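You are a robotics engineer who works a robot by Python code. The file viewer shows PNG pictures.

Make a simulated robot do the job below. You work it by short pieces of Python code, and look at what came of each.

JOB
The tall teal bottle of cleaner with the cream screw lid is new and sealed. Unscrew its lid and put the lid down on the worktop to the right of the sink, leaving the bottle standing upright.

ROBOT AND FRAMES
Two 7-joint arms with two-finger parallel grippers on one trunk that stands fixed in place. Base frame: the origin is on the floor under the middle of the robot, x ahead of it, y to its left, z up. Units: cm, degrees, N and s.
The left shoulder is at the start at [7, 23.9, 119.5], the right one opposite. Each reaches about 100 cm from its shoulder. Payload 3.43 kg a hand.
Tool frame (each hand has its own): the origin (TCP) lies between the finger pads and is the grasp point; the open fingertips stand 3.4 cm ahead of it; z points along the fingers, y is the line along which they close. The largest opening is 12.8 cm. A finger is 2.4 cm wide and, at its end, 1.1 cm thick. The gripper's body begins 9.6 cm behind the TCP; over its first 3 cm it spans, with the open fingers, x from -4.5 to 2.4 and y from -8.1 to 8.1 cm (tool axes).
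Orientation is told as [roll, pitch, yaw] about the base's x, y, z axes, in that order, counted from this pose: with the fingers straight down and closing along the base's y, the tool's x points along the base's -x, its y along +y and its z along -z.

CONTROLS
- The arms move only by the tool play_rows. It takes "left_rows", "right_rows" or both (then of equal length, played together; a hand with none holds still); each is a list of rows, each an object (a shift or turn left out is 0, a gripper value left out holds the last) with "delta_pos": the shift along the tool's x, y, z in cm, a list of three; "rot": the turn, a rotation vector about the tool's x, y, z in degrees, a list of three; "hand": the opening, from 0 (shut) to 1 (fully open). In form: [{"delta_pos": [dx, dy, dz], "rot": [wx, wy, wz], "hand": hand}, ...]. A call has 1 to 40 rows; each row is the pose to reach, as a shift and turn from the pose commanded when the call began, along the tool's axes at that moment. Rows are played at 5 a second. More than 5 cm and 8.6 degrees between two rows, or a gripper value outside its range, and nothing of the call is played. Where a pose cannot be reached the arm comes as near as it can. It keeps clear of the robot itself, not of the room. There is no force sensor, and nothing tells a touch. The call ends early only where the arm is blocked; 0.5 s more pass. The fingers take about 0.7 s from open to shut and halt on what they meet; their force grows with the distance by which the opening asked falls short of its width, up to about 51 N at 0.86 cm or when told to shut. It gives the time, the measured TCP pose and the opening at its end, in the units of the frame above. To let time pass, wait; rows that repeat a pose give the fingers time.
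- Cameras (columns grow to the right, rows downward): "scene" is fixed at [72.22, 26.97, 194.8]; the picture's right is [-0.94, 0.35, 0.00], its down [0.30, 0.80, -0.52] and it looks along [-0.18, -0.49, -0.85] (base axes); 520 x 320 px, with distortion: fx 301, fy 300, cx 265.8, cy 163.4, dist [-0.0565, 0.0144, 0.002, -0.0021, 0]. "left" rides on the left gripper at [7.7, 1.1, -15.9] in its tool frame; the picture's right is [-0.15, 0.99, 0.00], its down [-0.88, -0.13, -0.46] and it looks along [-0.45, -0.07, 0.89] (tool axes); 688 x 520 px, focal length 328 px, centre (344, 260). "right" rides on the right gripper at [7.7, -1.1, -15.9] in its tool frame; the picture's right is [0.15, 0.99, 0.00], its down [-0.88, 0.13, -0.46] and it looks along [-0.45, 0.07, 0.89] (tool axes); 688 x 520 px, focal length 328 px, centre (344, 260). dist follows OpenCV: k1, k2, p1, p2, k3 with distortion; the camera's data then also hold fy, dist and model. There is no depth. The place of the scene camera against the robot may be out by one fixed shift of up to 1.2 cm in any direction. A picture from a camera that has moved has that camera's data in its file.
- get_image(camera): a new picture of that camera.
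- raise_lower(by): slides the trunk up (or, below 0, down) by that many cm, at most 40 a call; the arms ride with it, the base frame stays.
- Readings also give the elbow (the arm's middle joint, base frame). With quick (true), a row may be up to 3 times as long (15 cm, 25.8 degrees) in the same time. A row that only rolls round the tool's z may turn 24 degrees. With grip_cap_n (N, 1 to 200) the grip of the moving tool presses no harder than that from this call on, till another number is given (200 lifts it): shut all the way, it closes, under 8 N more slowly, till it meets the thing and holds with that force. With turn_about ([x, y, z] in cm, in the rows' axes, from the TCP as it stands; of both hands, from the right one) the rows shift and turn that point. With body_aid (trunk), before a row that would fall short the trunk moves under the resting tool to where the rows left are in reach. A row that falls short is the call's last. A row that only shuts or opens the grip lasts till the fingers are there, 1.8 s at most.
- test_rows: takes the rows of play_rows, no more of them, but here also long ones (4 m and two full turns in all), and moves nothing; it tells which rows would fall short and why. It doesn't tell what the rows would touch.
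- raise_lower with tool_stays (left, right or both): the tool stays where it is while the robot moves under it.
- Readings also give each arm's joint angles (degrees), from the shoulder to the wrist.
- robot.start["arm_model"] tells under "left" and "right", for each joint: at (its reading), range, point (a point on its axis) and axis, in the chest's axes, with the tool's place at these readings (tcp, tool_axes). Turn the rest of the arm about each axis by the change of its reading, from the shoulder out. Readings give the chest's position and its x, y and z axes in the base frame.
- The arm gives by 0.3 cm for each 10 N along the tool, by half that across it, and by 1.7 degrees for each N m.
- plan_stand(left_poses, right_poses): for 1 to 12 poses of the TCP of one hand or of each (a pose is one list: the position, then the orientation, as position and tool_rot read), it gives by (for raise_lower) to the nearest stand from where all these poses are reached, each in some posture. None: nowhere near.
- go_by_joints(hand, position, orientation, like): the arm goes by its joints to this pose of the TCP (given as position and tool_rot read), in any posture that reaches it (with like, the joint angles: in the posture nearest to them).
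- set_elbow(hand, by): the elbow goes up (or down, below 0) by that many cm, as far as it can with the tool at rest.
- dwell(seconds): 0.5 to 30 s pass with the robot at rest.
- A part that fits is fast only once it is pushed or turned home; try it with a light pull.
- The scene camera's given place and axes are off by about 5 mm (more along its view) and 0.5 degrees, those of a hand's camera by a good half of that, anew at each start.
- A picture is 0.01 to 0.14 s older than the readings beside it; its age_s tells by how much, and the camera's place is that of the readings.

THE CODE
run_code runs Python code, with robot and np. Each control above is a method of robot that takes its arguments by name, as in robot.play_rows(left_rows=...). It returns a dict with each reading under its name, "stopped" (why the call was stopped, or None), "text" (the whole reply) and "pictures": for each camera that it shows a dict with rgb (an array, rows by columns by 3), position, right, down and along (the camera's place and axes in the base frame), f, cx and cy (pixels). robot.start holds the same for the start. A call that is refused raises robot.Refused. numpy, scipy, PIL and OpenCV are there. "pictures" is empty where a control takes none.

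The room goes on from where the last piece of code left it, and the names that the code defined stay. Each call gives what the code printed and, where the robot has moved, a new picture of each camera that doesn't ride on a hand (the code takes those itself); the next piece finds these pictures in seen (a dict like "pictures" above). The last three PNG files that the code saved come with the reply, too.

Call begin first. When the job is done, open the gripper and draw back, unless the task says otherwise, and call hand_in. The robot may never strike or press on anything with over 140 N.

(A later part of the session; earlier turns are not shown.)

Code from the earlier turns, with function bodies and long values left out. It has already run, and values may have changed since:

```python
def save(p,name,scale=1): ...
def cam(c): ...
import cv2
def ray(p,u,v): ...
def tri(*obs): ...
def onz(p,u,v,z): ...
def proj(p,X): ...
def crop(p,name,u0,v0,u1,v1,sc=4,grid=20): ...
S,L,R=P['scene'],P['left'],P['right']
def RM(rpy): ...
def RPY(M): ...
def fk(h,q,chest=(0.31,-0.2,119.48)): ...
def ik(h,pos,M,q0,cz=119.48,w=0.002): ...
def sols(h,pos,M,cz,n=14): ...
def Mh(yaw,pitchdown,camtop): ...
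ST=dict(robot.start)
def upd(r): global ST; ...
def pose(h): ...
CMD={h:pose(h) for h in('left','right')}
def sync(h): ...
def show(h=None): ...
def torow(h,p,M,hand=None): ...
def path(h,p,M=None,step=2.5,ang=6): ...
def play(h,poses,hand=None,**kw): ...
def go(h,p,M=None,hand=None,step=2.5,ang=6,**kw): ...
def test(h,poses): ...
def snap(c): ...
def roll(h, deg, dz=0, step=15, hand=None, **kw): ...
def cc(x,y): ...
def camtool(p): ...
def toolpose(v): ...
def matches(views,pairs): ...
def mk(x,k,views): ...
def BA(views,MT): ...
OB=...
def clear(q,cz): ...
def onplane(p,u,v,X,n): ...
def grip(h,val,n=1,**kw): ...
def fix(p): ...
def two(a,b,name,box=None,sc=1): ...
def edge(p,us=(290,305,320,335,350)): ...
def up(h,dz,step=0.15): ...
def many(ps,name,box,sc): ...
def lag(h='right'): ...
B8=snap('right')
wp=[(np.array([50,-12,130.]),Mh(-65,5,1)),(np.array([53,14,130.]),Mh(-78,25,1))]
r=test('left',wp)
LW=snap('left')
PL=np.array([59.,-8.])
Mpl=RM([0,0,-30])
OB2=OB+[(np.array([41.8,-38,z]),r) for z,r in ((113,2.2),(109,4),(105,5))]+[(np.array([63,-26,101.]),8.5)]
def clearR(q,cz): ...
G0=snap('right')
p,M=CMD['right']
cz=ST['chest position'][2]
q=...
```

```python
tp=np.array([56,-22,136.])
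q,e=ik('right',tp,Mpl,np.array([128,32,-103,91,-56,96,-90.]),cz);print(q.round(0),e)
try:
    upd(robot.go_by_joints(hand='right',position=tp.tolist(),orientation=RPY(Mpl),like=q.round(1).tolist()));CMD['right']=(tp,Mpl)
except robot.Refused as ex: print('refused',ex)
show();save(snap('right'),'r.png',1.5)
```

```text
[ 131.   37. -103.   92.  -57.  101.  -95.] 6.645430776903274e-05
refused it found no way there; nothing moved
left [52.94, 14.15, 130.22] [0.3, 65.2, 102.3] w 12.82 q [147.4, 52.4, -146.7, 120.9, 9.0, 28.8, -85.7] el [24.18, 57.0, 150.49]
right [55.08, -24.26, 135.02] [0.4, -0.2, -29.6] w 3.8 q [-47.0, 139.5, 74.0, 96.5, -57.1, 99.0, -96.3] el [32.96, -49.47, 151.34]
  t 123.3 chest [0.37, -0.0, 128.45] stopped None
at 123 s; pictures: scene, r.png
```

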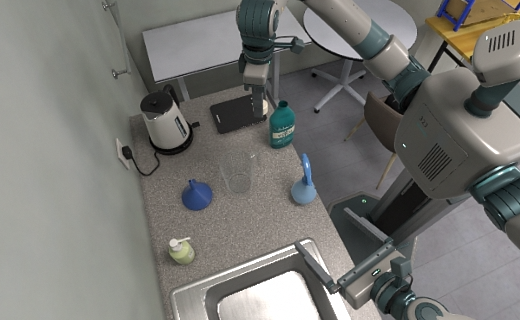

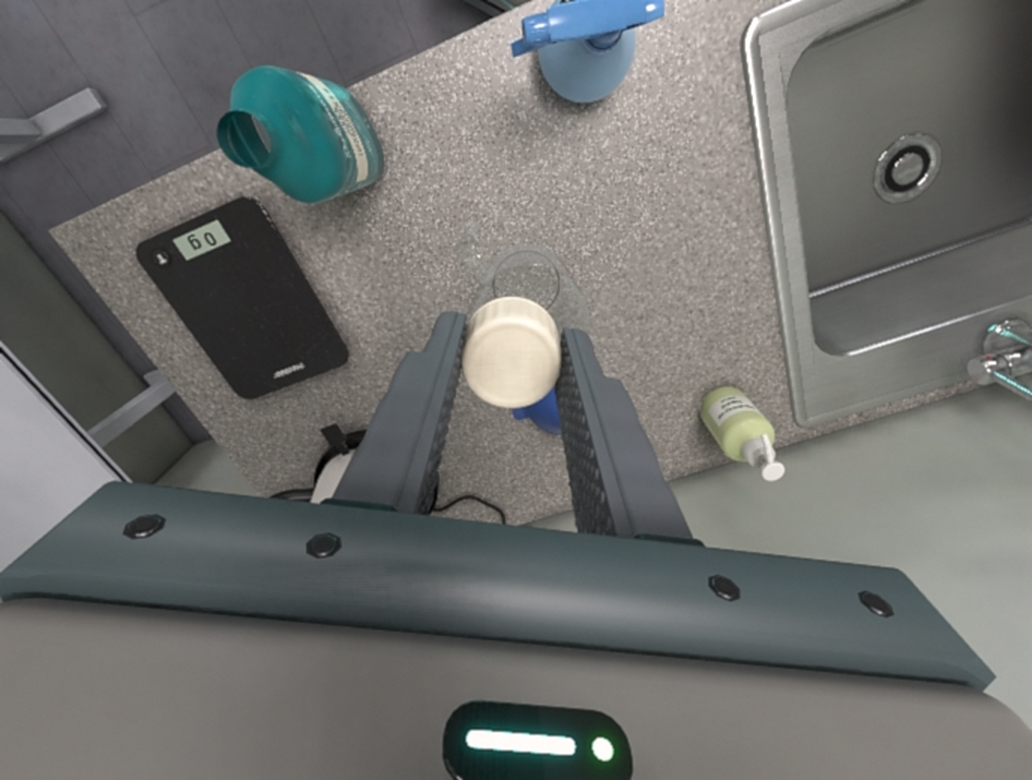

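```python
qn=np.array(ST['right_joint angles'])
for cz_ in (135,142):
  for P_ in ([38,-56,130],[38,-62,130],[40,-60,128],[42,-58,132]):
    P_=np.array(P_,float)
    qa,ea=ik('right',P_,Mpl,np.array([-25,105,55,100,-60,100,-110.]),cz_,0.01)
    qb,eb=ik('right',P_,Mpl,np.array([100,75,-70,100,-60,100,-110.]),cz_,0.01)
    tr=np.array([fk('right',qa+(qb-qa)*t,(0.31,-.2,cz_))[0] for t in np.linspace(0,1,11)])
    print(cz_,P_,round(ea,1),qa.round(0),round(eb,1),qb.round(0),'dev',np.linalg.norm(tr-P_,axis=1).max().round(1),'sink',(P_[2]-tr[:,2].min()).round(1))
```

```text
135 [ 38. -56. 130.] 0.2 [  12.   94.   15.  113.  -75.  113. -124.] 0.1 [  21.  104.   -3.  113.  -70.  101. -128.] dev 0.4 sink 0.0
135 [ 38. -62. 130.] 0.1 [  24.  107.  -12.  104.  -71.   99. -139.] 0.2 [  41.   95.  -16.  105.  -79.  113. -135.] dev 0.5 sink 0.2
135 [ 40. -60. 128.] 0.2 [  -2.   92.   27.  106.  -81.  113. -131.] 0.8 [  64.   91.  -39.  107.  -81.  113. -132.] dev 0.6 sink 0.5
135 [ 42. -58. 132.] 0.0 [ -24.   98.   50.  103.  -76.  113. -129.] 0.1 [ 154.   82. -129.  103.  -76.  113. -129.] dev 4.8 sink 4.3
142 [ 38. -56. 130.] 0.0 [ -30.   86.   52.  117.  -82.  111. -124.] 0.0 [  95.   93.  -75.  117.  -81.  107. -124.] dev 2.1 sink -0.0
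142 [ 38. -62. 130.] 0.0 [ -40.   84.   63.  109.  -87.  113. -135.] 0.0 [  94.   95.  -75.  109.  -84.  108. -135.] dev 3.8 sink 0.1
142 [ 40. -60. 128.] 0.0 [ -32.   86.   50.  110.  -86.  108. -132.] 0.0 [  92.   93.  -77.  110.  -85.  104. -132.] dev 2.1 sink 0.0
142 [ 42. -58. 132.] 0.0 [ -30.   93.   49.  108.  -81.  107. -129.] 0.0 [  96.   88.  -75.  108.  -83.  110. -128.] dev 1.6 sink 0.7
at 123 s; pictures: none, as the robot has not moved
```

```python
upd(robot.raise_lower(by=13));sync('left');sync('right');show()
sw=np.array([42,-58,131.])
r=test('right',[(np.array([50,-42,138.]),Mpl),(sw,Mpl)])
go('right',[50,-42,138.],Mpl,step=2);go('right',sw,Mpl,step=2);show('right')
cz=ST['chest position'][2]
qa=np.array(ST['right_joint angles'])
qb,eb=ik('right',sw,Mpl,np.array([96,88,-75,108,-83,108,-128.]),cz,0.01)
tr=np.array([fk('right',qa+(qb-qa)*t,(0.31,-.2,cz))[0] for t in np.linspace(0,1,11)])
print(qb.round(0),eb,'dev',np.linalg.norm(tr-sw,axis=1).max().round(1),'sink',(sw[2]-tr[:,2].min()).round(1))
```

```text
left [53.04, 14.23, 143.17] [0.6, 65.2, 102.4] w 12.82 q [147.6, 52.3, -146.9, 120.9, 9.3, 28.8, -86.1] el [24.22, 56.68, 163.46]
right [55.12, -24.07, 147.96] [0.3, -0.2, -29.6] w 3.8 q [-47.3, 139.5, 74.7, 96.6, -57.3, 99.4, -95.9] el [33.02, -49.16, 164.49]
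  t 125.6 chest [0.58, 0.02, 141.48] stopped None
every row is in reach
right [41.85, -57.97, 131.09] [-0.2, -0.2, -30.1] w 3.8 q [-35.9, 91.6, 56.3, 109.6, -82.0, 108.6, -127.9] el [10.68, -66.78, 143.74]
  t 131.5 chest [0.39, -0.12, 141.58] stopped None
[  96.   88.  -75.  108.  -83.  109. -128.] 0.0002648965875052448 dev 1.3 sink 0.4
at 131 s; pictures: scene
```

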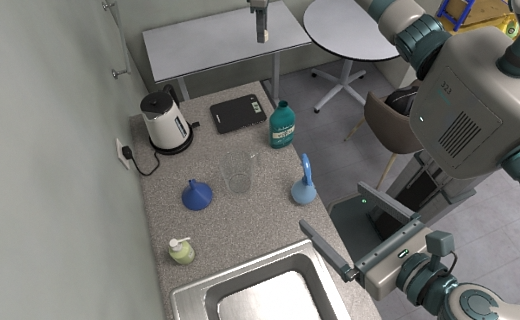

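```python
try:
    upd(robot.go_by_joints(hand='right',position=sw.tolist(),orientation=RPY(Mpl),like=qb.round(1).tolist()));CMD['right']=(sw,Mpl)
except robot.Refused as ex: print('refused',ex)
show('right')
r=test('right',[(np.array([52,-42,134.]),Mpl),(np.array([57,-20,132.]),Mpl),(np.array([*PL,124.]),Mpl),(np.array([*PL,95.]),Mpl)])
```

```text
right [42.04, -58.15, 130.99] [0.0, 0.3, -30.1] w 3.8 q [-58.7, 91.8, 80.0, 108.5, -81.8, 109.9, -128.2] el [11.0, -66.69, 142.84]
  t 138.5 chest [0.37, -0.09, 140.85] stopped None
right hand would fall short: row 3, 4 (row 3: joint 1, 2 at its end (1 is at the shoulder); short by 8.7 cm and 0.0 degrees; another posture of the arm reaches the last pose; with body_aid the robot looks for a place from which the rows are in reach)
at 139 s; pictures: scene
```

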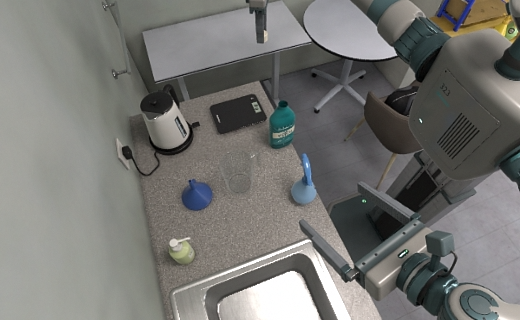

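```python
print(ST['text'])
cz=ST['chest position'][2]
qa=np.array(ST['right_joint angles'])
for P_ in ([46,-52,134],[50,-46,136],[52,-40,138],[55,-30,138]):
    P_=np.array(P_,float)
    qb,eb=ik('right',P_,Mpl,np.array([110,60,-88,108,-75,105,-115.]),cz,0.01)
    tr=np.array([fk('right',qa+(qb-qa)*t,(0.31,-.2,cz))[0] for t in np.linspace(0,1,21)])
    ln=np.linspace(sw,P_,50)
    print(P_,qb.round(0),round(eb,2),'dev',max(np.linalg.norm(ln-t,axis=1).min() for t in tr).round(1),'sink',(sw[2]-tr[:,2].min()).round(1))
```

```text
time_s: 138.5
left_position: [52.93, 14.02, 143.12]
left_tool_rot: [0.6, 65.0, 102.5]
left_width: 12.82
left_joint angles: [148.0, 52.1, -146.9, 120.5, 9.4, 29.3, -85.6]
left_elbow: [24.18, 56.67, 162.99]
right_position: [42.04, -58.15, 130.99]
right_tool_rot: [0.0, 0.3, -30.1]
right_width: 3.8
right_joint angles: [-58.7, 91.8, 80.0, 108.5, -81.8, 109.9, -128.2]
right_elbow: [11.0, -66.69, 142.84]
trunk travel left (down, up): [-89.4, 4.6]
chest position: [0.37, -0.09, 140.85]
chest axes: [[1.0, 0.0, -0.0026], [0.0, 1.0, 0.0008], [0.0026, -0.0008, 1.0]]
[ 46. -52. 134.] [ 111.   79.  -88.  108.  -79.  110. -119.] 0.0 dev 3.3 sink 2.2
[ 50. -46. 136.] [ 112.   70.  -88.  106.  -76.  109. -112.] 0.0 dev 6.0 sink 4.1
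[ 52. -40. 138.] [ 113.   63.  -88.  105.  -73.  109. -104.] 0.0 dev 7.8 sink 5.2
[ 55. -30. 138.] [112.  51. -89. 104. -71. 104. -94.] 0.01 dev 10.3 sink 7.8
at 139 s; pictures: none, as the robot has not moved
```

```python
P_=np.array([49,-48,136.])
qb,eb=ik('right',P_,Mpl,np.array([115,65,-95,108,-75,105,-115.]),cz,0.01);print(qb.round(0))
try:
    upd(robot.go_by_joints(hand='right',position=P_.tolist(),orientation=RPY(Mpl),like=qb.round(1).tolist()));CMD['right']=(P_,Mpl)
except robot.Refused as ex: print('refused',ex)
show('right')
r=test('right',[(np.array([52,-42,134.]),Mpl),(np.array([57,-20,132.]),Mpl),(np.array([*PL,124.]),Mpl),(np.array([*PL,95.]),Mpl)])
```

```text
[ 117.   72.  -94.  106.  -76.  108. -115.]
refused it found no way there; nothing moved
right [42.04, -58.15, 130.99] [0.0, 0.3, -30.1] w 3.8 q [-58.7, 91.8, 80.0, 108.5, -81.8, 109.9, -128.2] el [11.0, -66.69, 142.84]
  t 138.5 chest [0.37, -0.09, 140.85] stopped None
right hand would fall short: row 3, 4 (row 3: joint 1, 2 at its end (1 is at the shoulder); short by 8.7 cm and 0.0 degrees; another posture of the arm reaches the last pose; with body_aid the robot looks for a place from which the rows are in reach)
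at 139 s; pictures: scene
```

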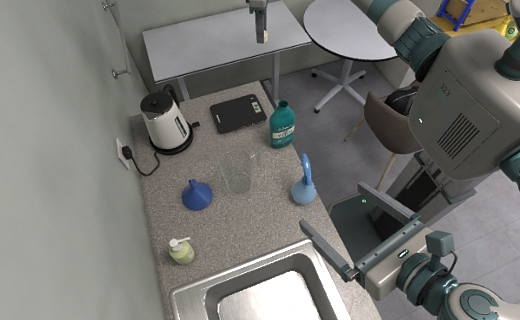

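```python
go('right',[41,-60,122],Mpl,step=1.5);show('right')
upd(robot.set_elbow(hand='right',by=-14));show('right');lag()
r=test('right',[(np.array([54,-52,124.]),Mpl),(np.array([58,-38,128.]),Mpl),(np.array([58,-20,128.]),Mpl),(np.array([*PL,124.]),Mpl),(np.array([*PL,95.]),Mpl)])
```

```text
right [40.93, -60.28, 122.03] [0.1, -0.1, -30.1] w 3.8 q [-62.5, 86.5, 71.8, 110.6, -88.3, 99.1, -132.4] el [7.78, -66.82, 140.02]
  t 140.6 chest [0.37, -0.18, 140.84] stopped None
right [40.95, -60.27, 122.04] [0.1, 0.0, -30.1] w 3.8 q [2.5, 75.7, 19.9, 110.5, -96.5, 115.6, -133.1] el [10.27, -65.71, 131.54]
  t 143.4 chest [0.39, -0.18, 140.81] stopped None
  dpos [-0.05 -0.27  0.04] drot [ 0.09 -0.05 -0.1 ] w 3.8 | left w 12.82 [52.98, 14.0, 143.04]
every row is in reach
at 143 s; pictures: scene
```

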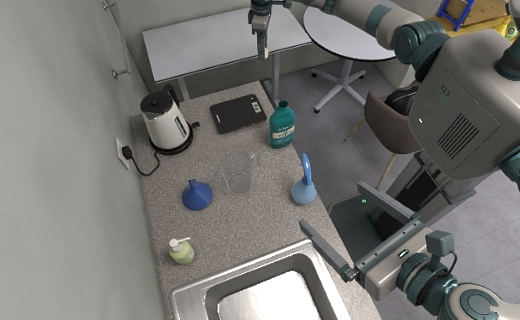

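```python
for P_ in ([54,-52,125],[58,-38,130],[58,-22,130],[*PL,126]):
    go('right',P_,Mpl,step=1.8);show('right');print(clearR(np.array(ST['right_joint angles']),ST['chest position'][2]))
save(snap('right'),'r.png',1.5);save(snap('left'),'l.png',1.5)
```

```text
right [54.03, -52.01, 125.05] [0.0, 0.0, -30.1] w 3.8 q [62.6, 67.0, -40.0, 99.5, -97.1, 115.4, -123.6] el [24.71, -62.44, 134.76]
  t 145.8 chest [0.41, -0.21, 141.0] stopped None
(np.float64(23.3), array([ 25., -63., 135.]))
right [58.06, -37.98, 130.14] [0.0, -0.1, -30.1] w 3.8 q [92.7, 57.1, -73.0, 101.2, -84.8, 108.4, -104.8] el [32.65, -58.1, 142.85]
  t 148.2 chest [0.43, 0.05, 140.66] stopped None
(np.float64(26.2), array([ 33., -58., 143.]))
right [58.01, -22.0, 129.9] [0.0, 0.0, -30.1] w 3.8 q [98.0, 42.3, -81.4, 105.5, -80.7, 101.7, -85.4] el [40.3, -50.42, 146.49]
  t 151.2 chest [0.54, 0.1, 141.18] stopped None
(np.float64(26.6), array([ 40., -50., 147.]))
right [59.04, -7.98, 126.08] [0.0, -0.1, -30.1] w 3.8 q [95.7, 25.6, -84.1, 100.2, -83.7, 97.2, -74.6] el [46.84, -39.47, 145.26]
  t 153.5 chest [0.64, 0.08, 141.01] stopped None
(np.float64(23.8), array([ 47., -39., 146.]))
at 154 s; pictures: scene, r.png, l.png
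```

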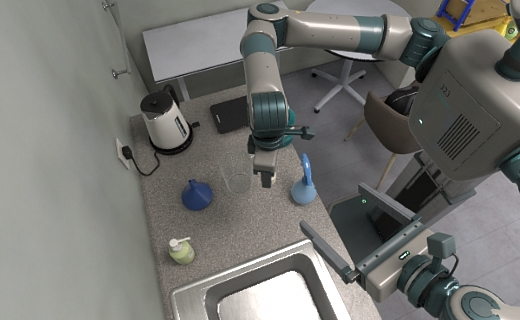

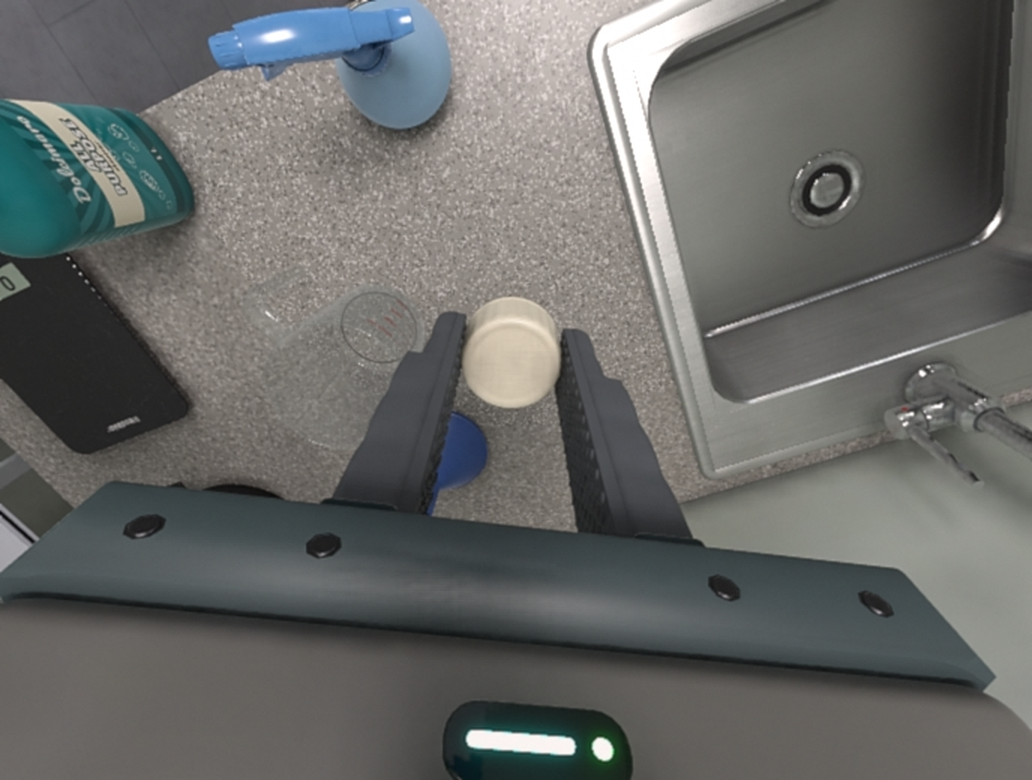

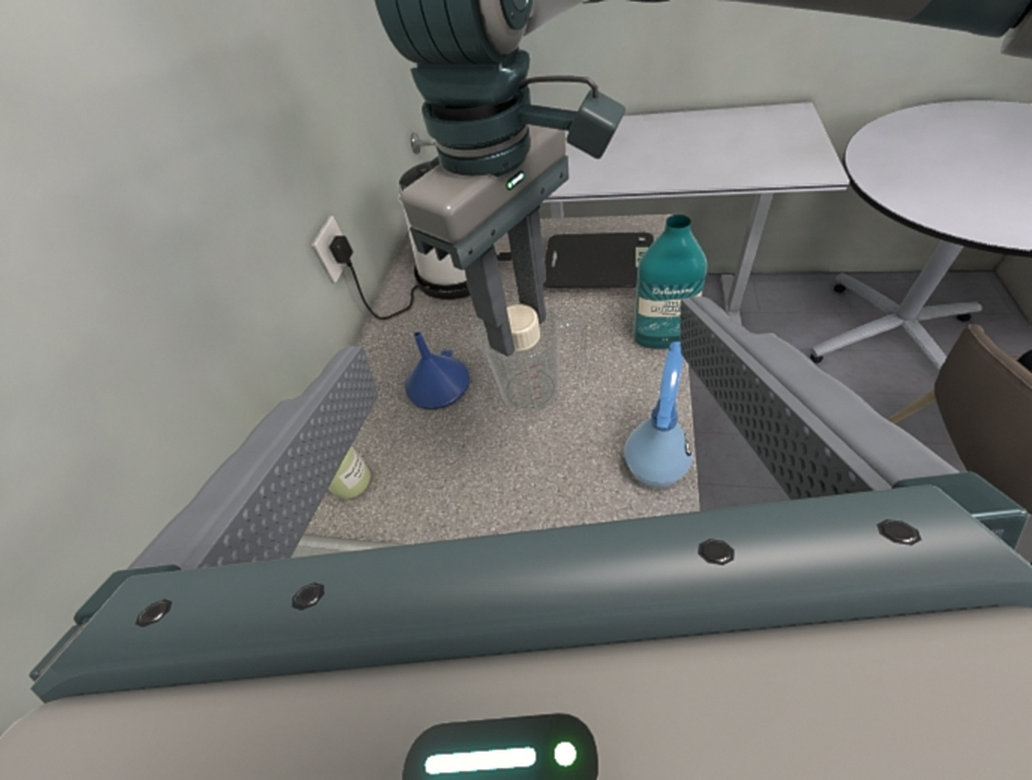

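```python
PL=np.array([59.5,-7.5])
go('right',[*PL,110],Mpl,step=1.8);show('right');print(clearR(np.array(ST['right_joint angles']),ST['chest position'][2]))
H=[snap('right')]
go('right',[*PL,103],Mpl,step=1.2);show('right');print(clearR(np.array(ST['right_joint angles']),ST['chest position'][2]))
H.append(snap('right'))
go('right',[*PL,99],Mpl,step=1.0);show('right');print(clearR(np.array(ST['right_joint angles']),ST['chest position'][2]))
H.append(snap('right'));lag()
mask=np.zeros((520,688),np.uint8);mask[:200,:]=255;mask[:300,:200]=255;mask[:330,470:]=255
HF=[fix(h) for h in H]
for pr in ((0,1),(1,2),(0,2)):
    m=matches(HF,[pr]);zs=np.array([tri((HF[i],*u),(HF[j],*w))[0][2] for i,j,u,w in m]);print(np.percentile(zs,[25,50,75]) if len(zs) else None)
save(H[-1],'r.png',1.5);save(snap('left'),'l.png',1.5)
```

```text
right [59.66, -7.37, 109.92] [0.0, -0.1, -30.1] w 3.8 q [82.8, 24.9, -90.7, 99.1, -97.4, 87.2, -75.5] el [46.89, -38.91, 135.72]
  t 155.9 chest [0.67, 0.08, 141.01] stopped None
(np.float64(12.9), array([ 47., -39., 136.]))
right [59.44, -7.49, 102.93] [0.0, -0.1, -30.1] w 3.8 q [77.7, 24.2, -94.4, 96.3, -102.6, 81.9, -76.5] el [46.31, -38.69, 132.45]
  t 157.6 chest [0.63, 0.09, 141.0] stopped None
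(np.float64(8.5), array([ 46., -39., 132.]))
right [59.51, -7.42, 98.99] [0.0, -0.1, -30.1] w 3.8 q [74.6, 23.4, -95.8, 93.6, -105.4, 79.1, -77.5] el [46.28, -37.82, 130.17]
  t 159.0 chest [0.63, 0.09, 141.0] stopped None
(np.float64(6.1), array([ 46., -38., 130.]))
  dpos [ 0.01  0.08 -0.01] drot [-0.05 -0.09 -0.1 ] w 3.8 | left w 12.82 [52.93, 14.34, 143.01]
(0, 1) 60; [90.9225 91.05   91.15  ]
(1, 2) 60; [90.66   91.03   91.3275]
(0, 2) 60; [90.43   91.03   91.1475]
at 159 s; pictures: scene, r.png, l.png
```

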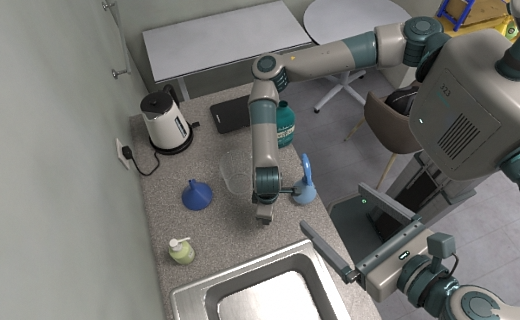

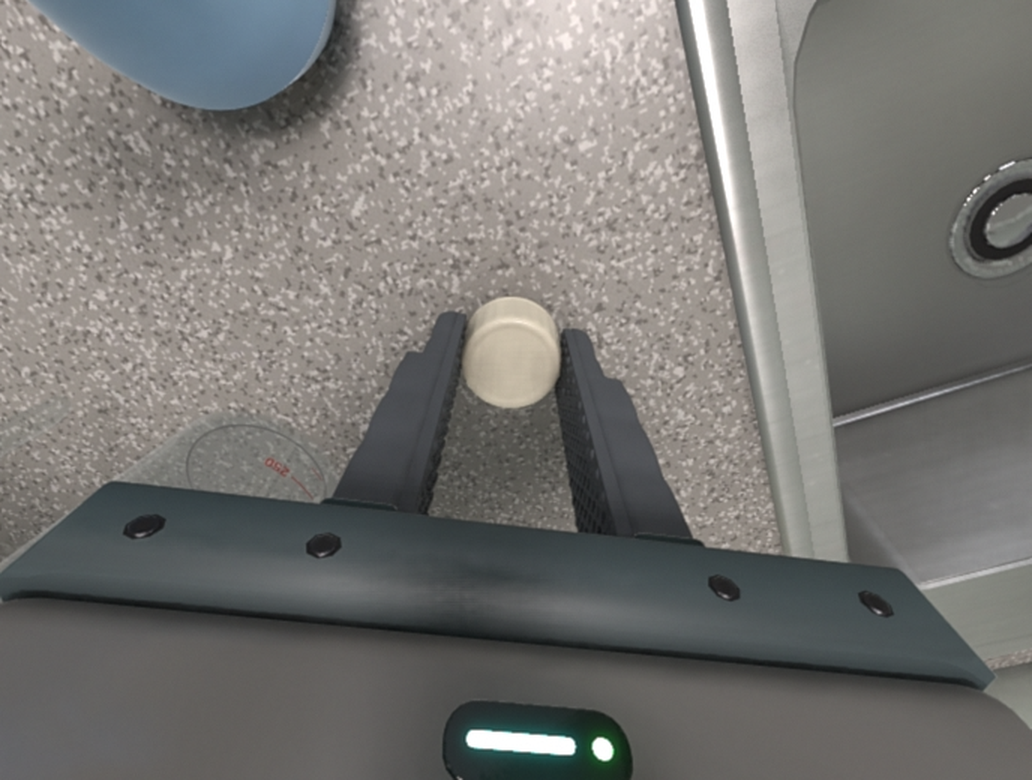

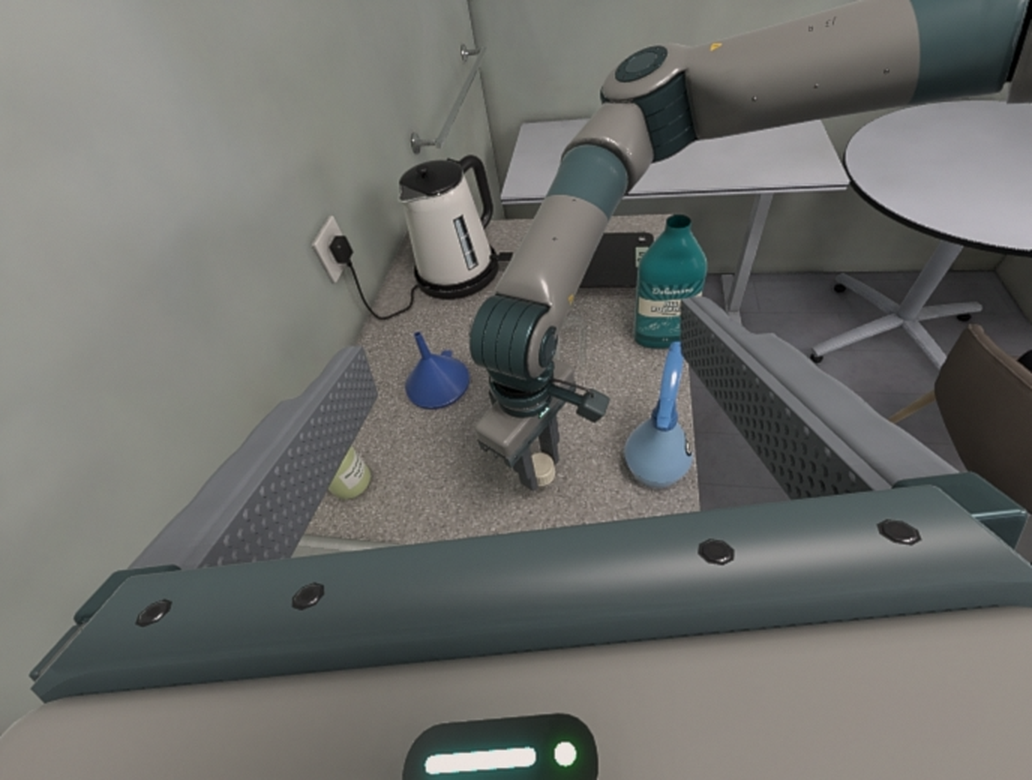

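```python
go('right',[*PL,96],Mpl,step=0.7);lag()
prev=snap('right')
def zoom(a,b):
    ga,gb=[cv2.cvtColor(x['rgb'],cv2.COLOR_RGB2GRAY) for x in (a,b)]
    pts=cv2.goodFeaturesToTrack(ga,300,0.02,6,mask=mask)
    p2,st,_=cv2.calcOpticalFlowPyrLK(ga,gb,pts,None)
    A,_=cv2.estimateAffinePartial2D(pts[st==1],p2[st==1],ransacReprojThreshold=1.0)
    return (np.hypot(A[0,0],A[1,0])-1)*19.8
for z in (95.6,95.3,95.1,94.9,94.7,94.55):
    dz=CMD['right'][0][2]-z
    go('right',[*PL,z],Mpl,step=0.15);cur=snap('right');d=zoom(prev,cur);prev=cur
    print(z,'asked',round(dz,2),'seen',round(d,3),ST['right_position']);
    if z<95.2 and d<0.45*dz: print('touch');break
save(prev,'r.png',1.5)
```

```text
dpos [ 0.   -0.11  0.09] drot [-0.05 -0.09 -0.1 ] w 3.8 | left w 12.82 [52.93, 14.35, 143.0]
95.6 asked 0.4 seen 0.409 [59.56, -7.49, 95.53]
95.3 asked 0.3 seen 0.231 [59.46, -7.59, 95.18]
95.1 asked 0.2 seen 0.144 [59.56, -7.48, 95.04]
94.9 asked 0.2 seen 0.132 [59.46, -7.34, 94.91]
94.7 asked 0.2 seen 0.11 [59.52, -7.41, 94.71]
94.55 asked 0.15 seen 0.008 [59.52, -7.43, 94.7]
touch
at 165 s; pictures: scene, r.png
```

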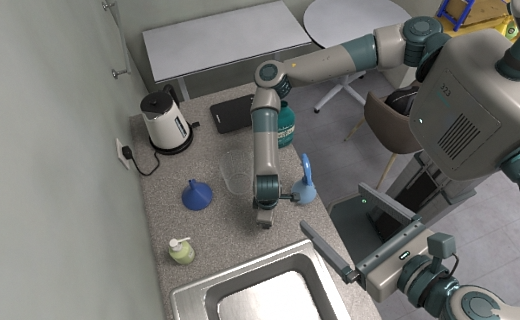

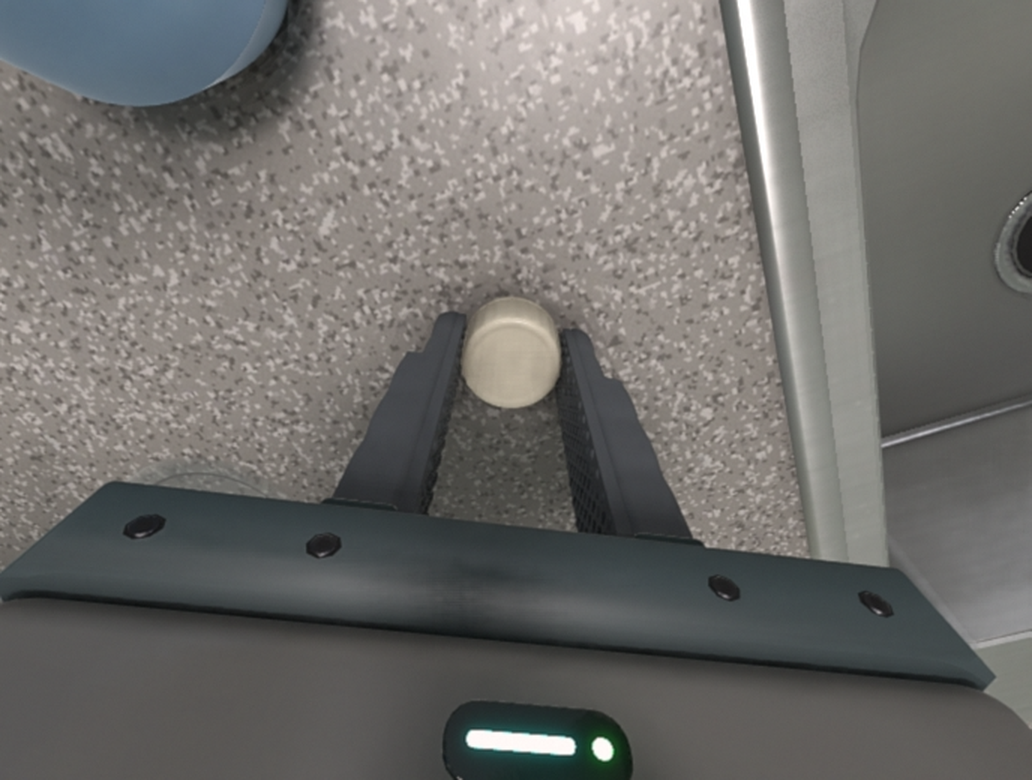

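```python
go('right',[*PL,94.72],Mpl,step=0.2)
upd(robot.play_rows(right_rows=[{'hand':v} for v in (0.28,0.32,0.36,0.42,0.5,0.55,0.55)]));show('right')
go('right',[*PL,100],Mpl,step=1.0)
go('right',[*PL,126],Mpl,step=2.0)
save(snap('right'),'r.png',1.5)
go('right',[56,-26,138],Mpl,hand=1,step=2.0)
go('right',[52,-48,138],Mpl,step=2.0)
upd(robot.dwell(seconds=2));show()
SF=snap('scene');LF=snap('left');save(LF,'l.png',1.5)
two(S,SF,'s.png',(110,70,350,300),3)
```

```text
right [59.39, -7.44, 94.71] [0.1, 0.1, -30.2] w 7.04 q [71.3, 22.4, -97.2, 90.2, -107.9, 76.0, -78.8] el [45.48, -37.46, 127.82]
  t 168.4 chest [0.62, 0.09, 141.0] stopped None
left [52.97, 13.96, 143.13] [0.4, 65.2, 102.4] w 12.82 q [147.7, 52.3, -146.8, 120.8, 9.1, 28.9, -85.7] el [23.91, 56.91, 162.96]
right [51.98, -47.91, 138.07] [0.0, 0.2, -30.2] w 12.81 q [114.6, 68.7, -89.7, 100.1, -76.5, 111.0, -116.0] el [23.93, -62.93, 149.14]
  t 182.2 chest [0.44, -0.09, 141.36] stopped None
at 182 s; pictures: scene, r.png, l.png, s.png
```

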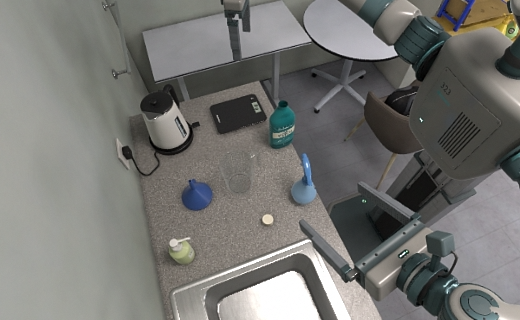

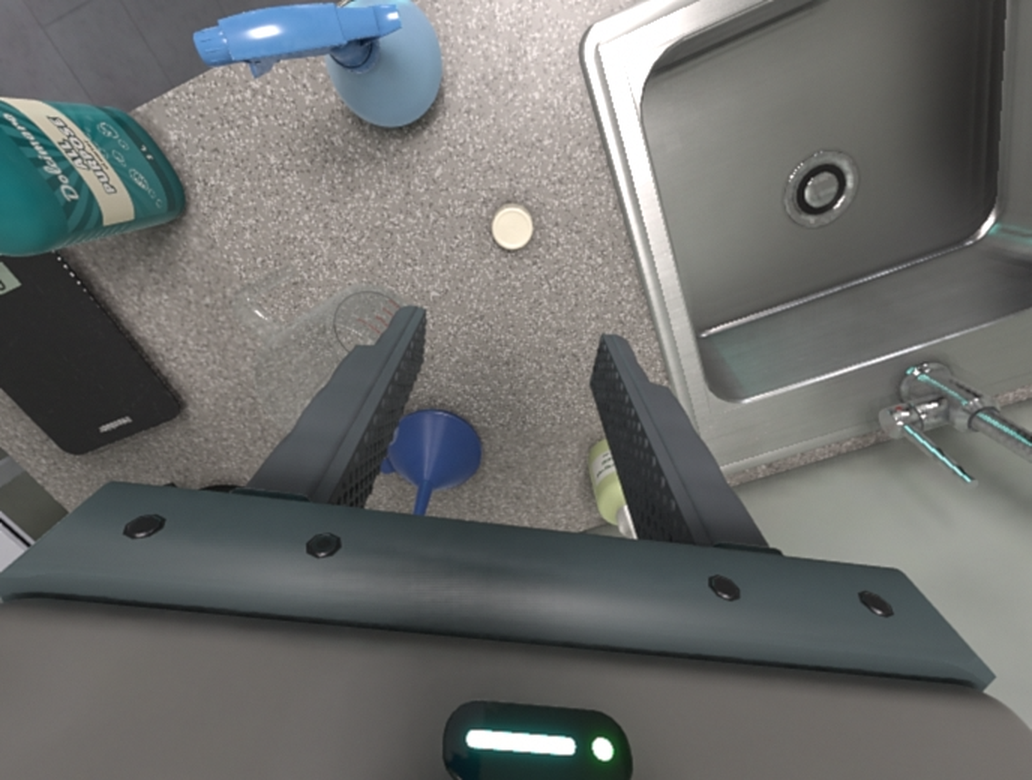

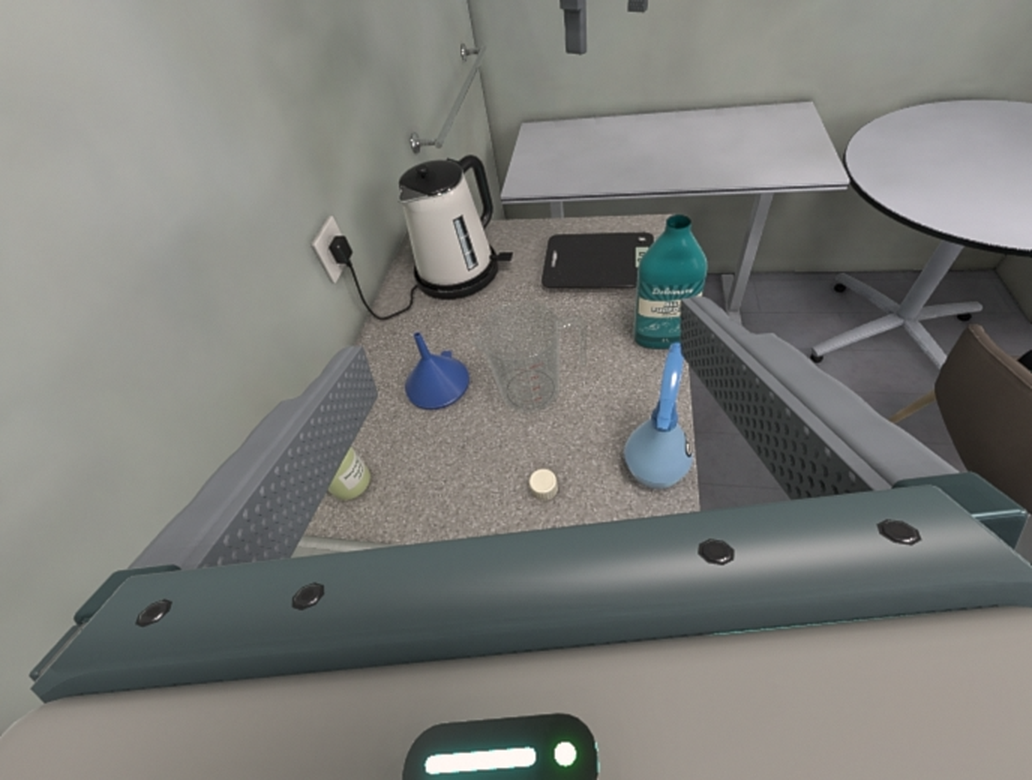

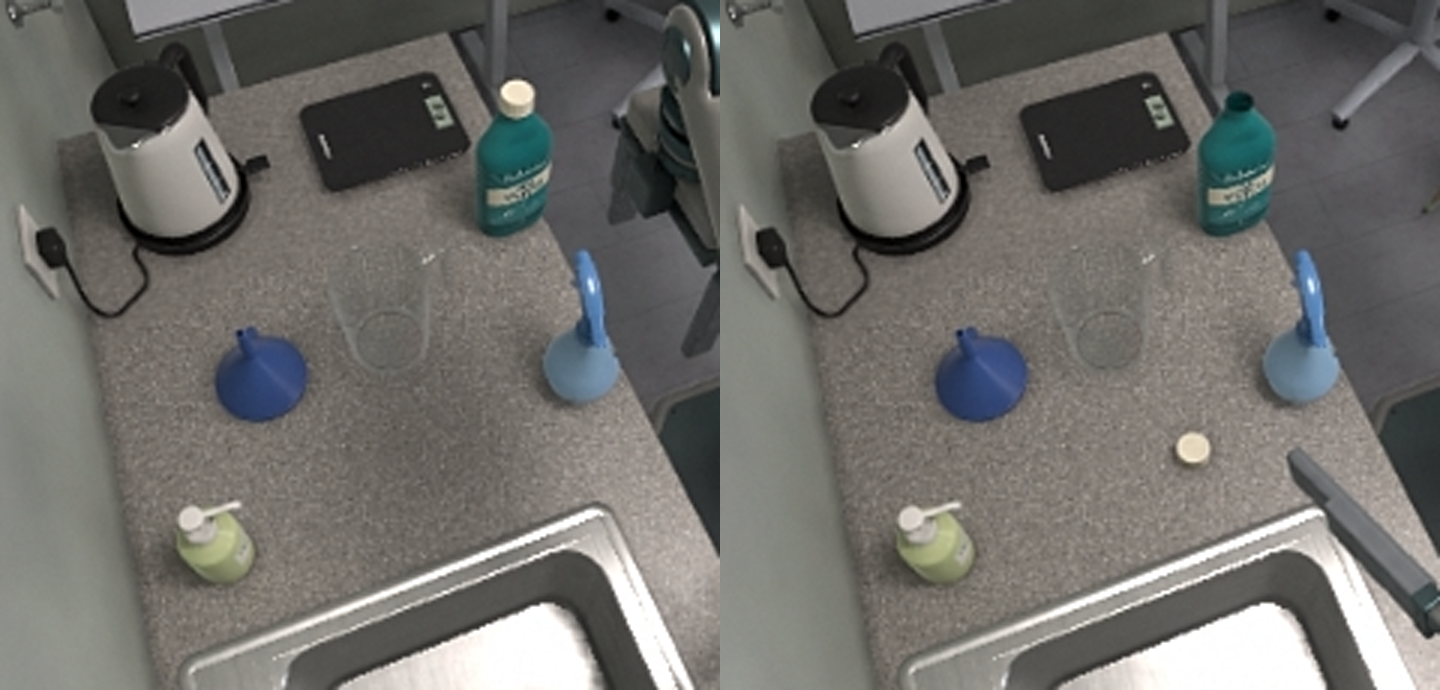

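Request:
hand_in()

```text
Handed in.
```

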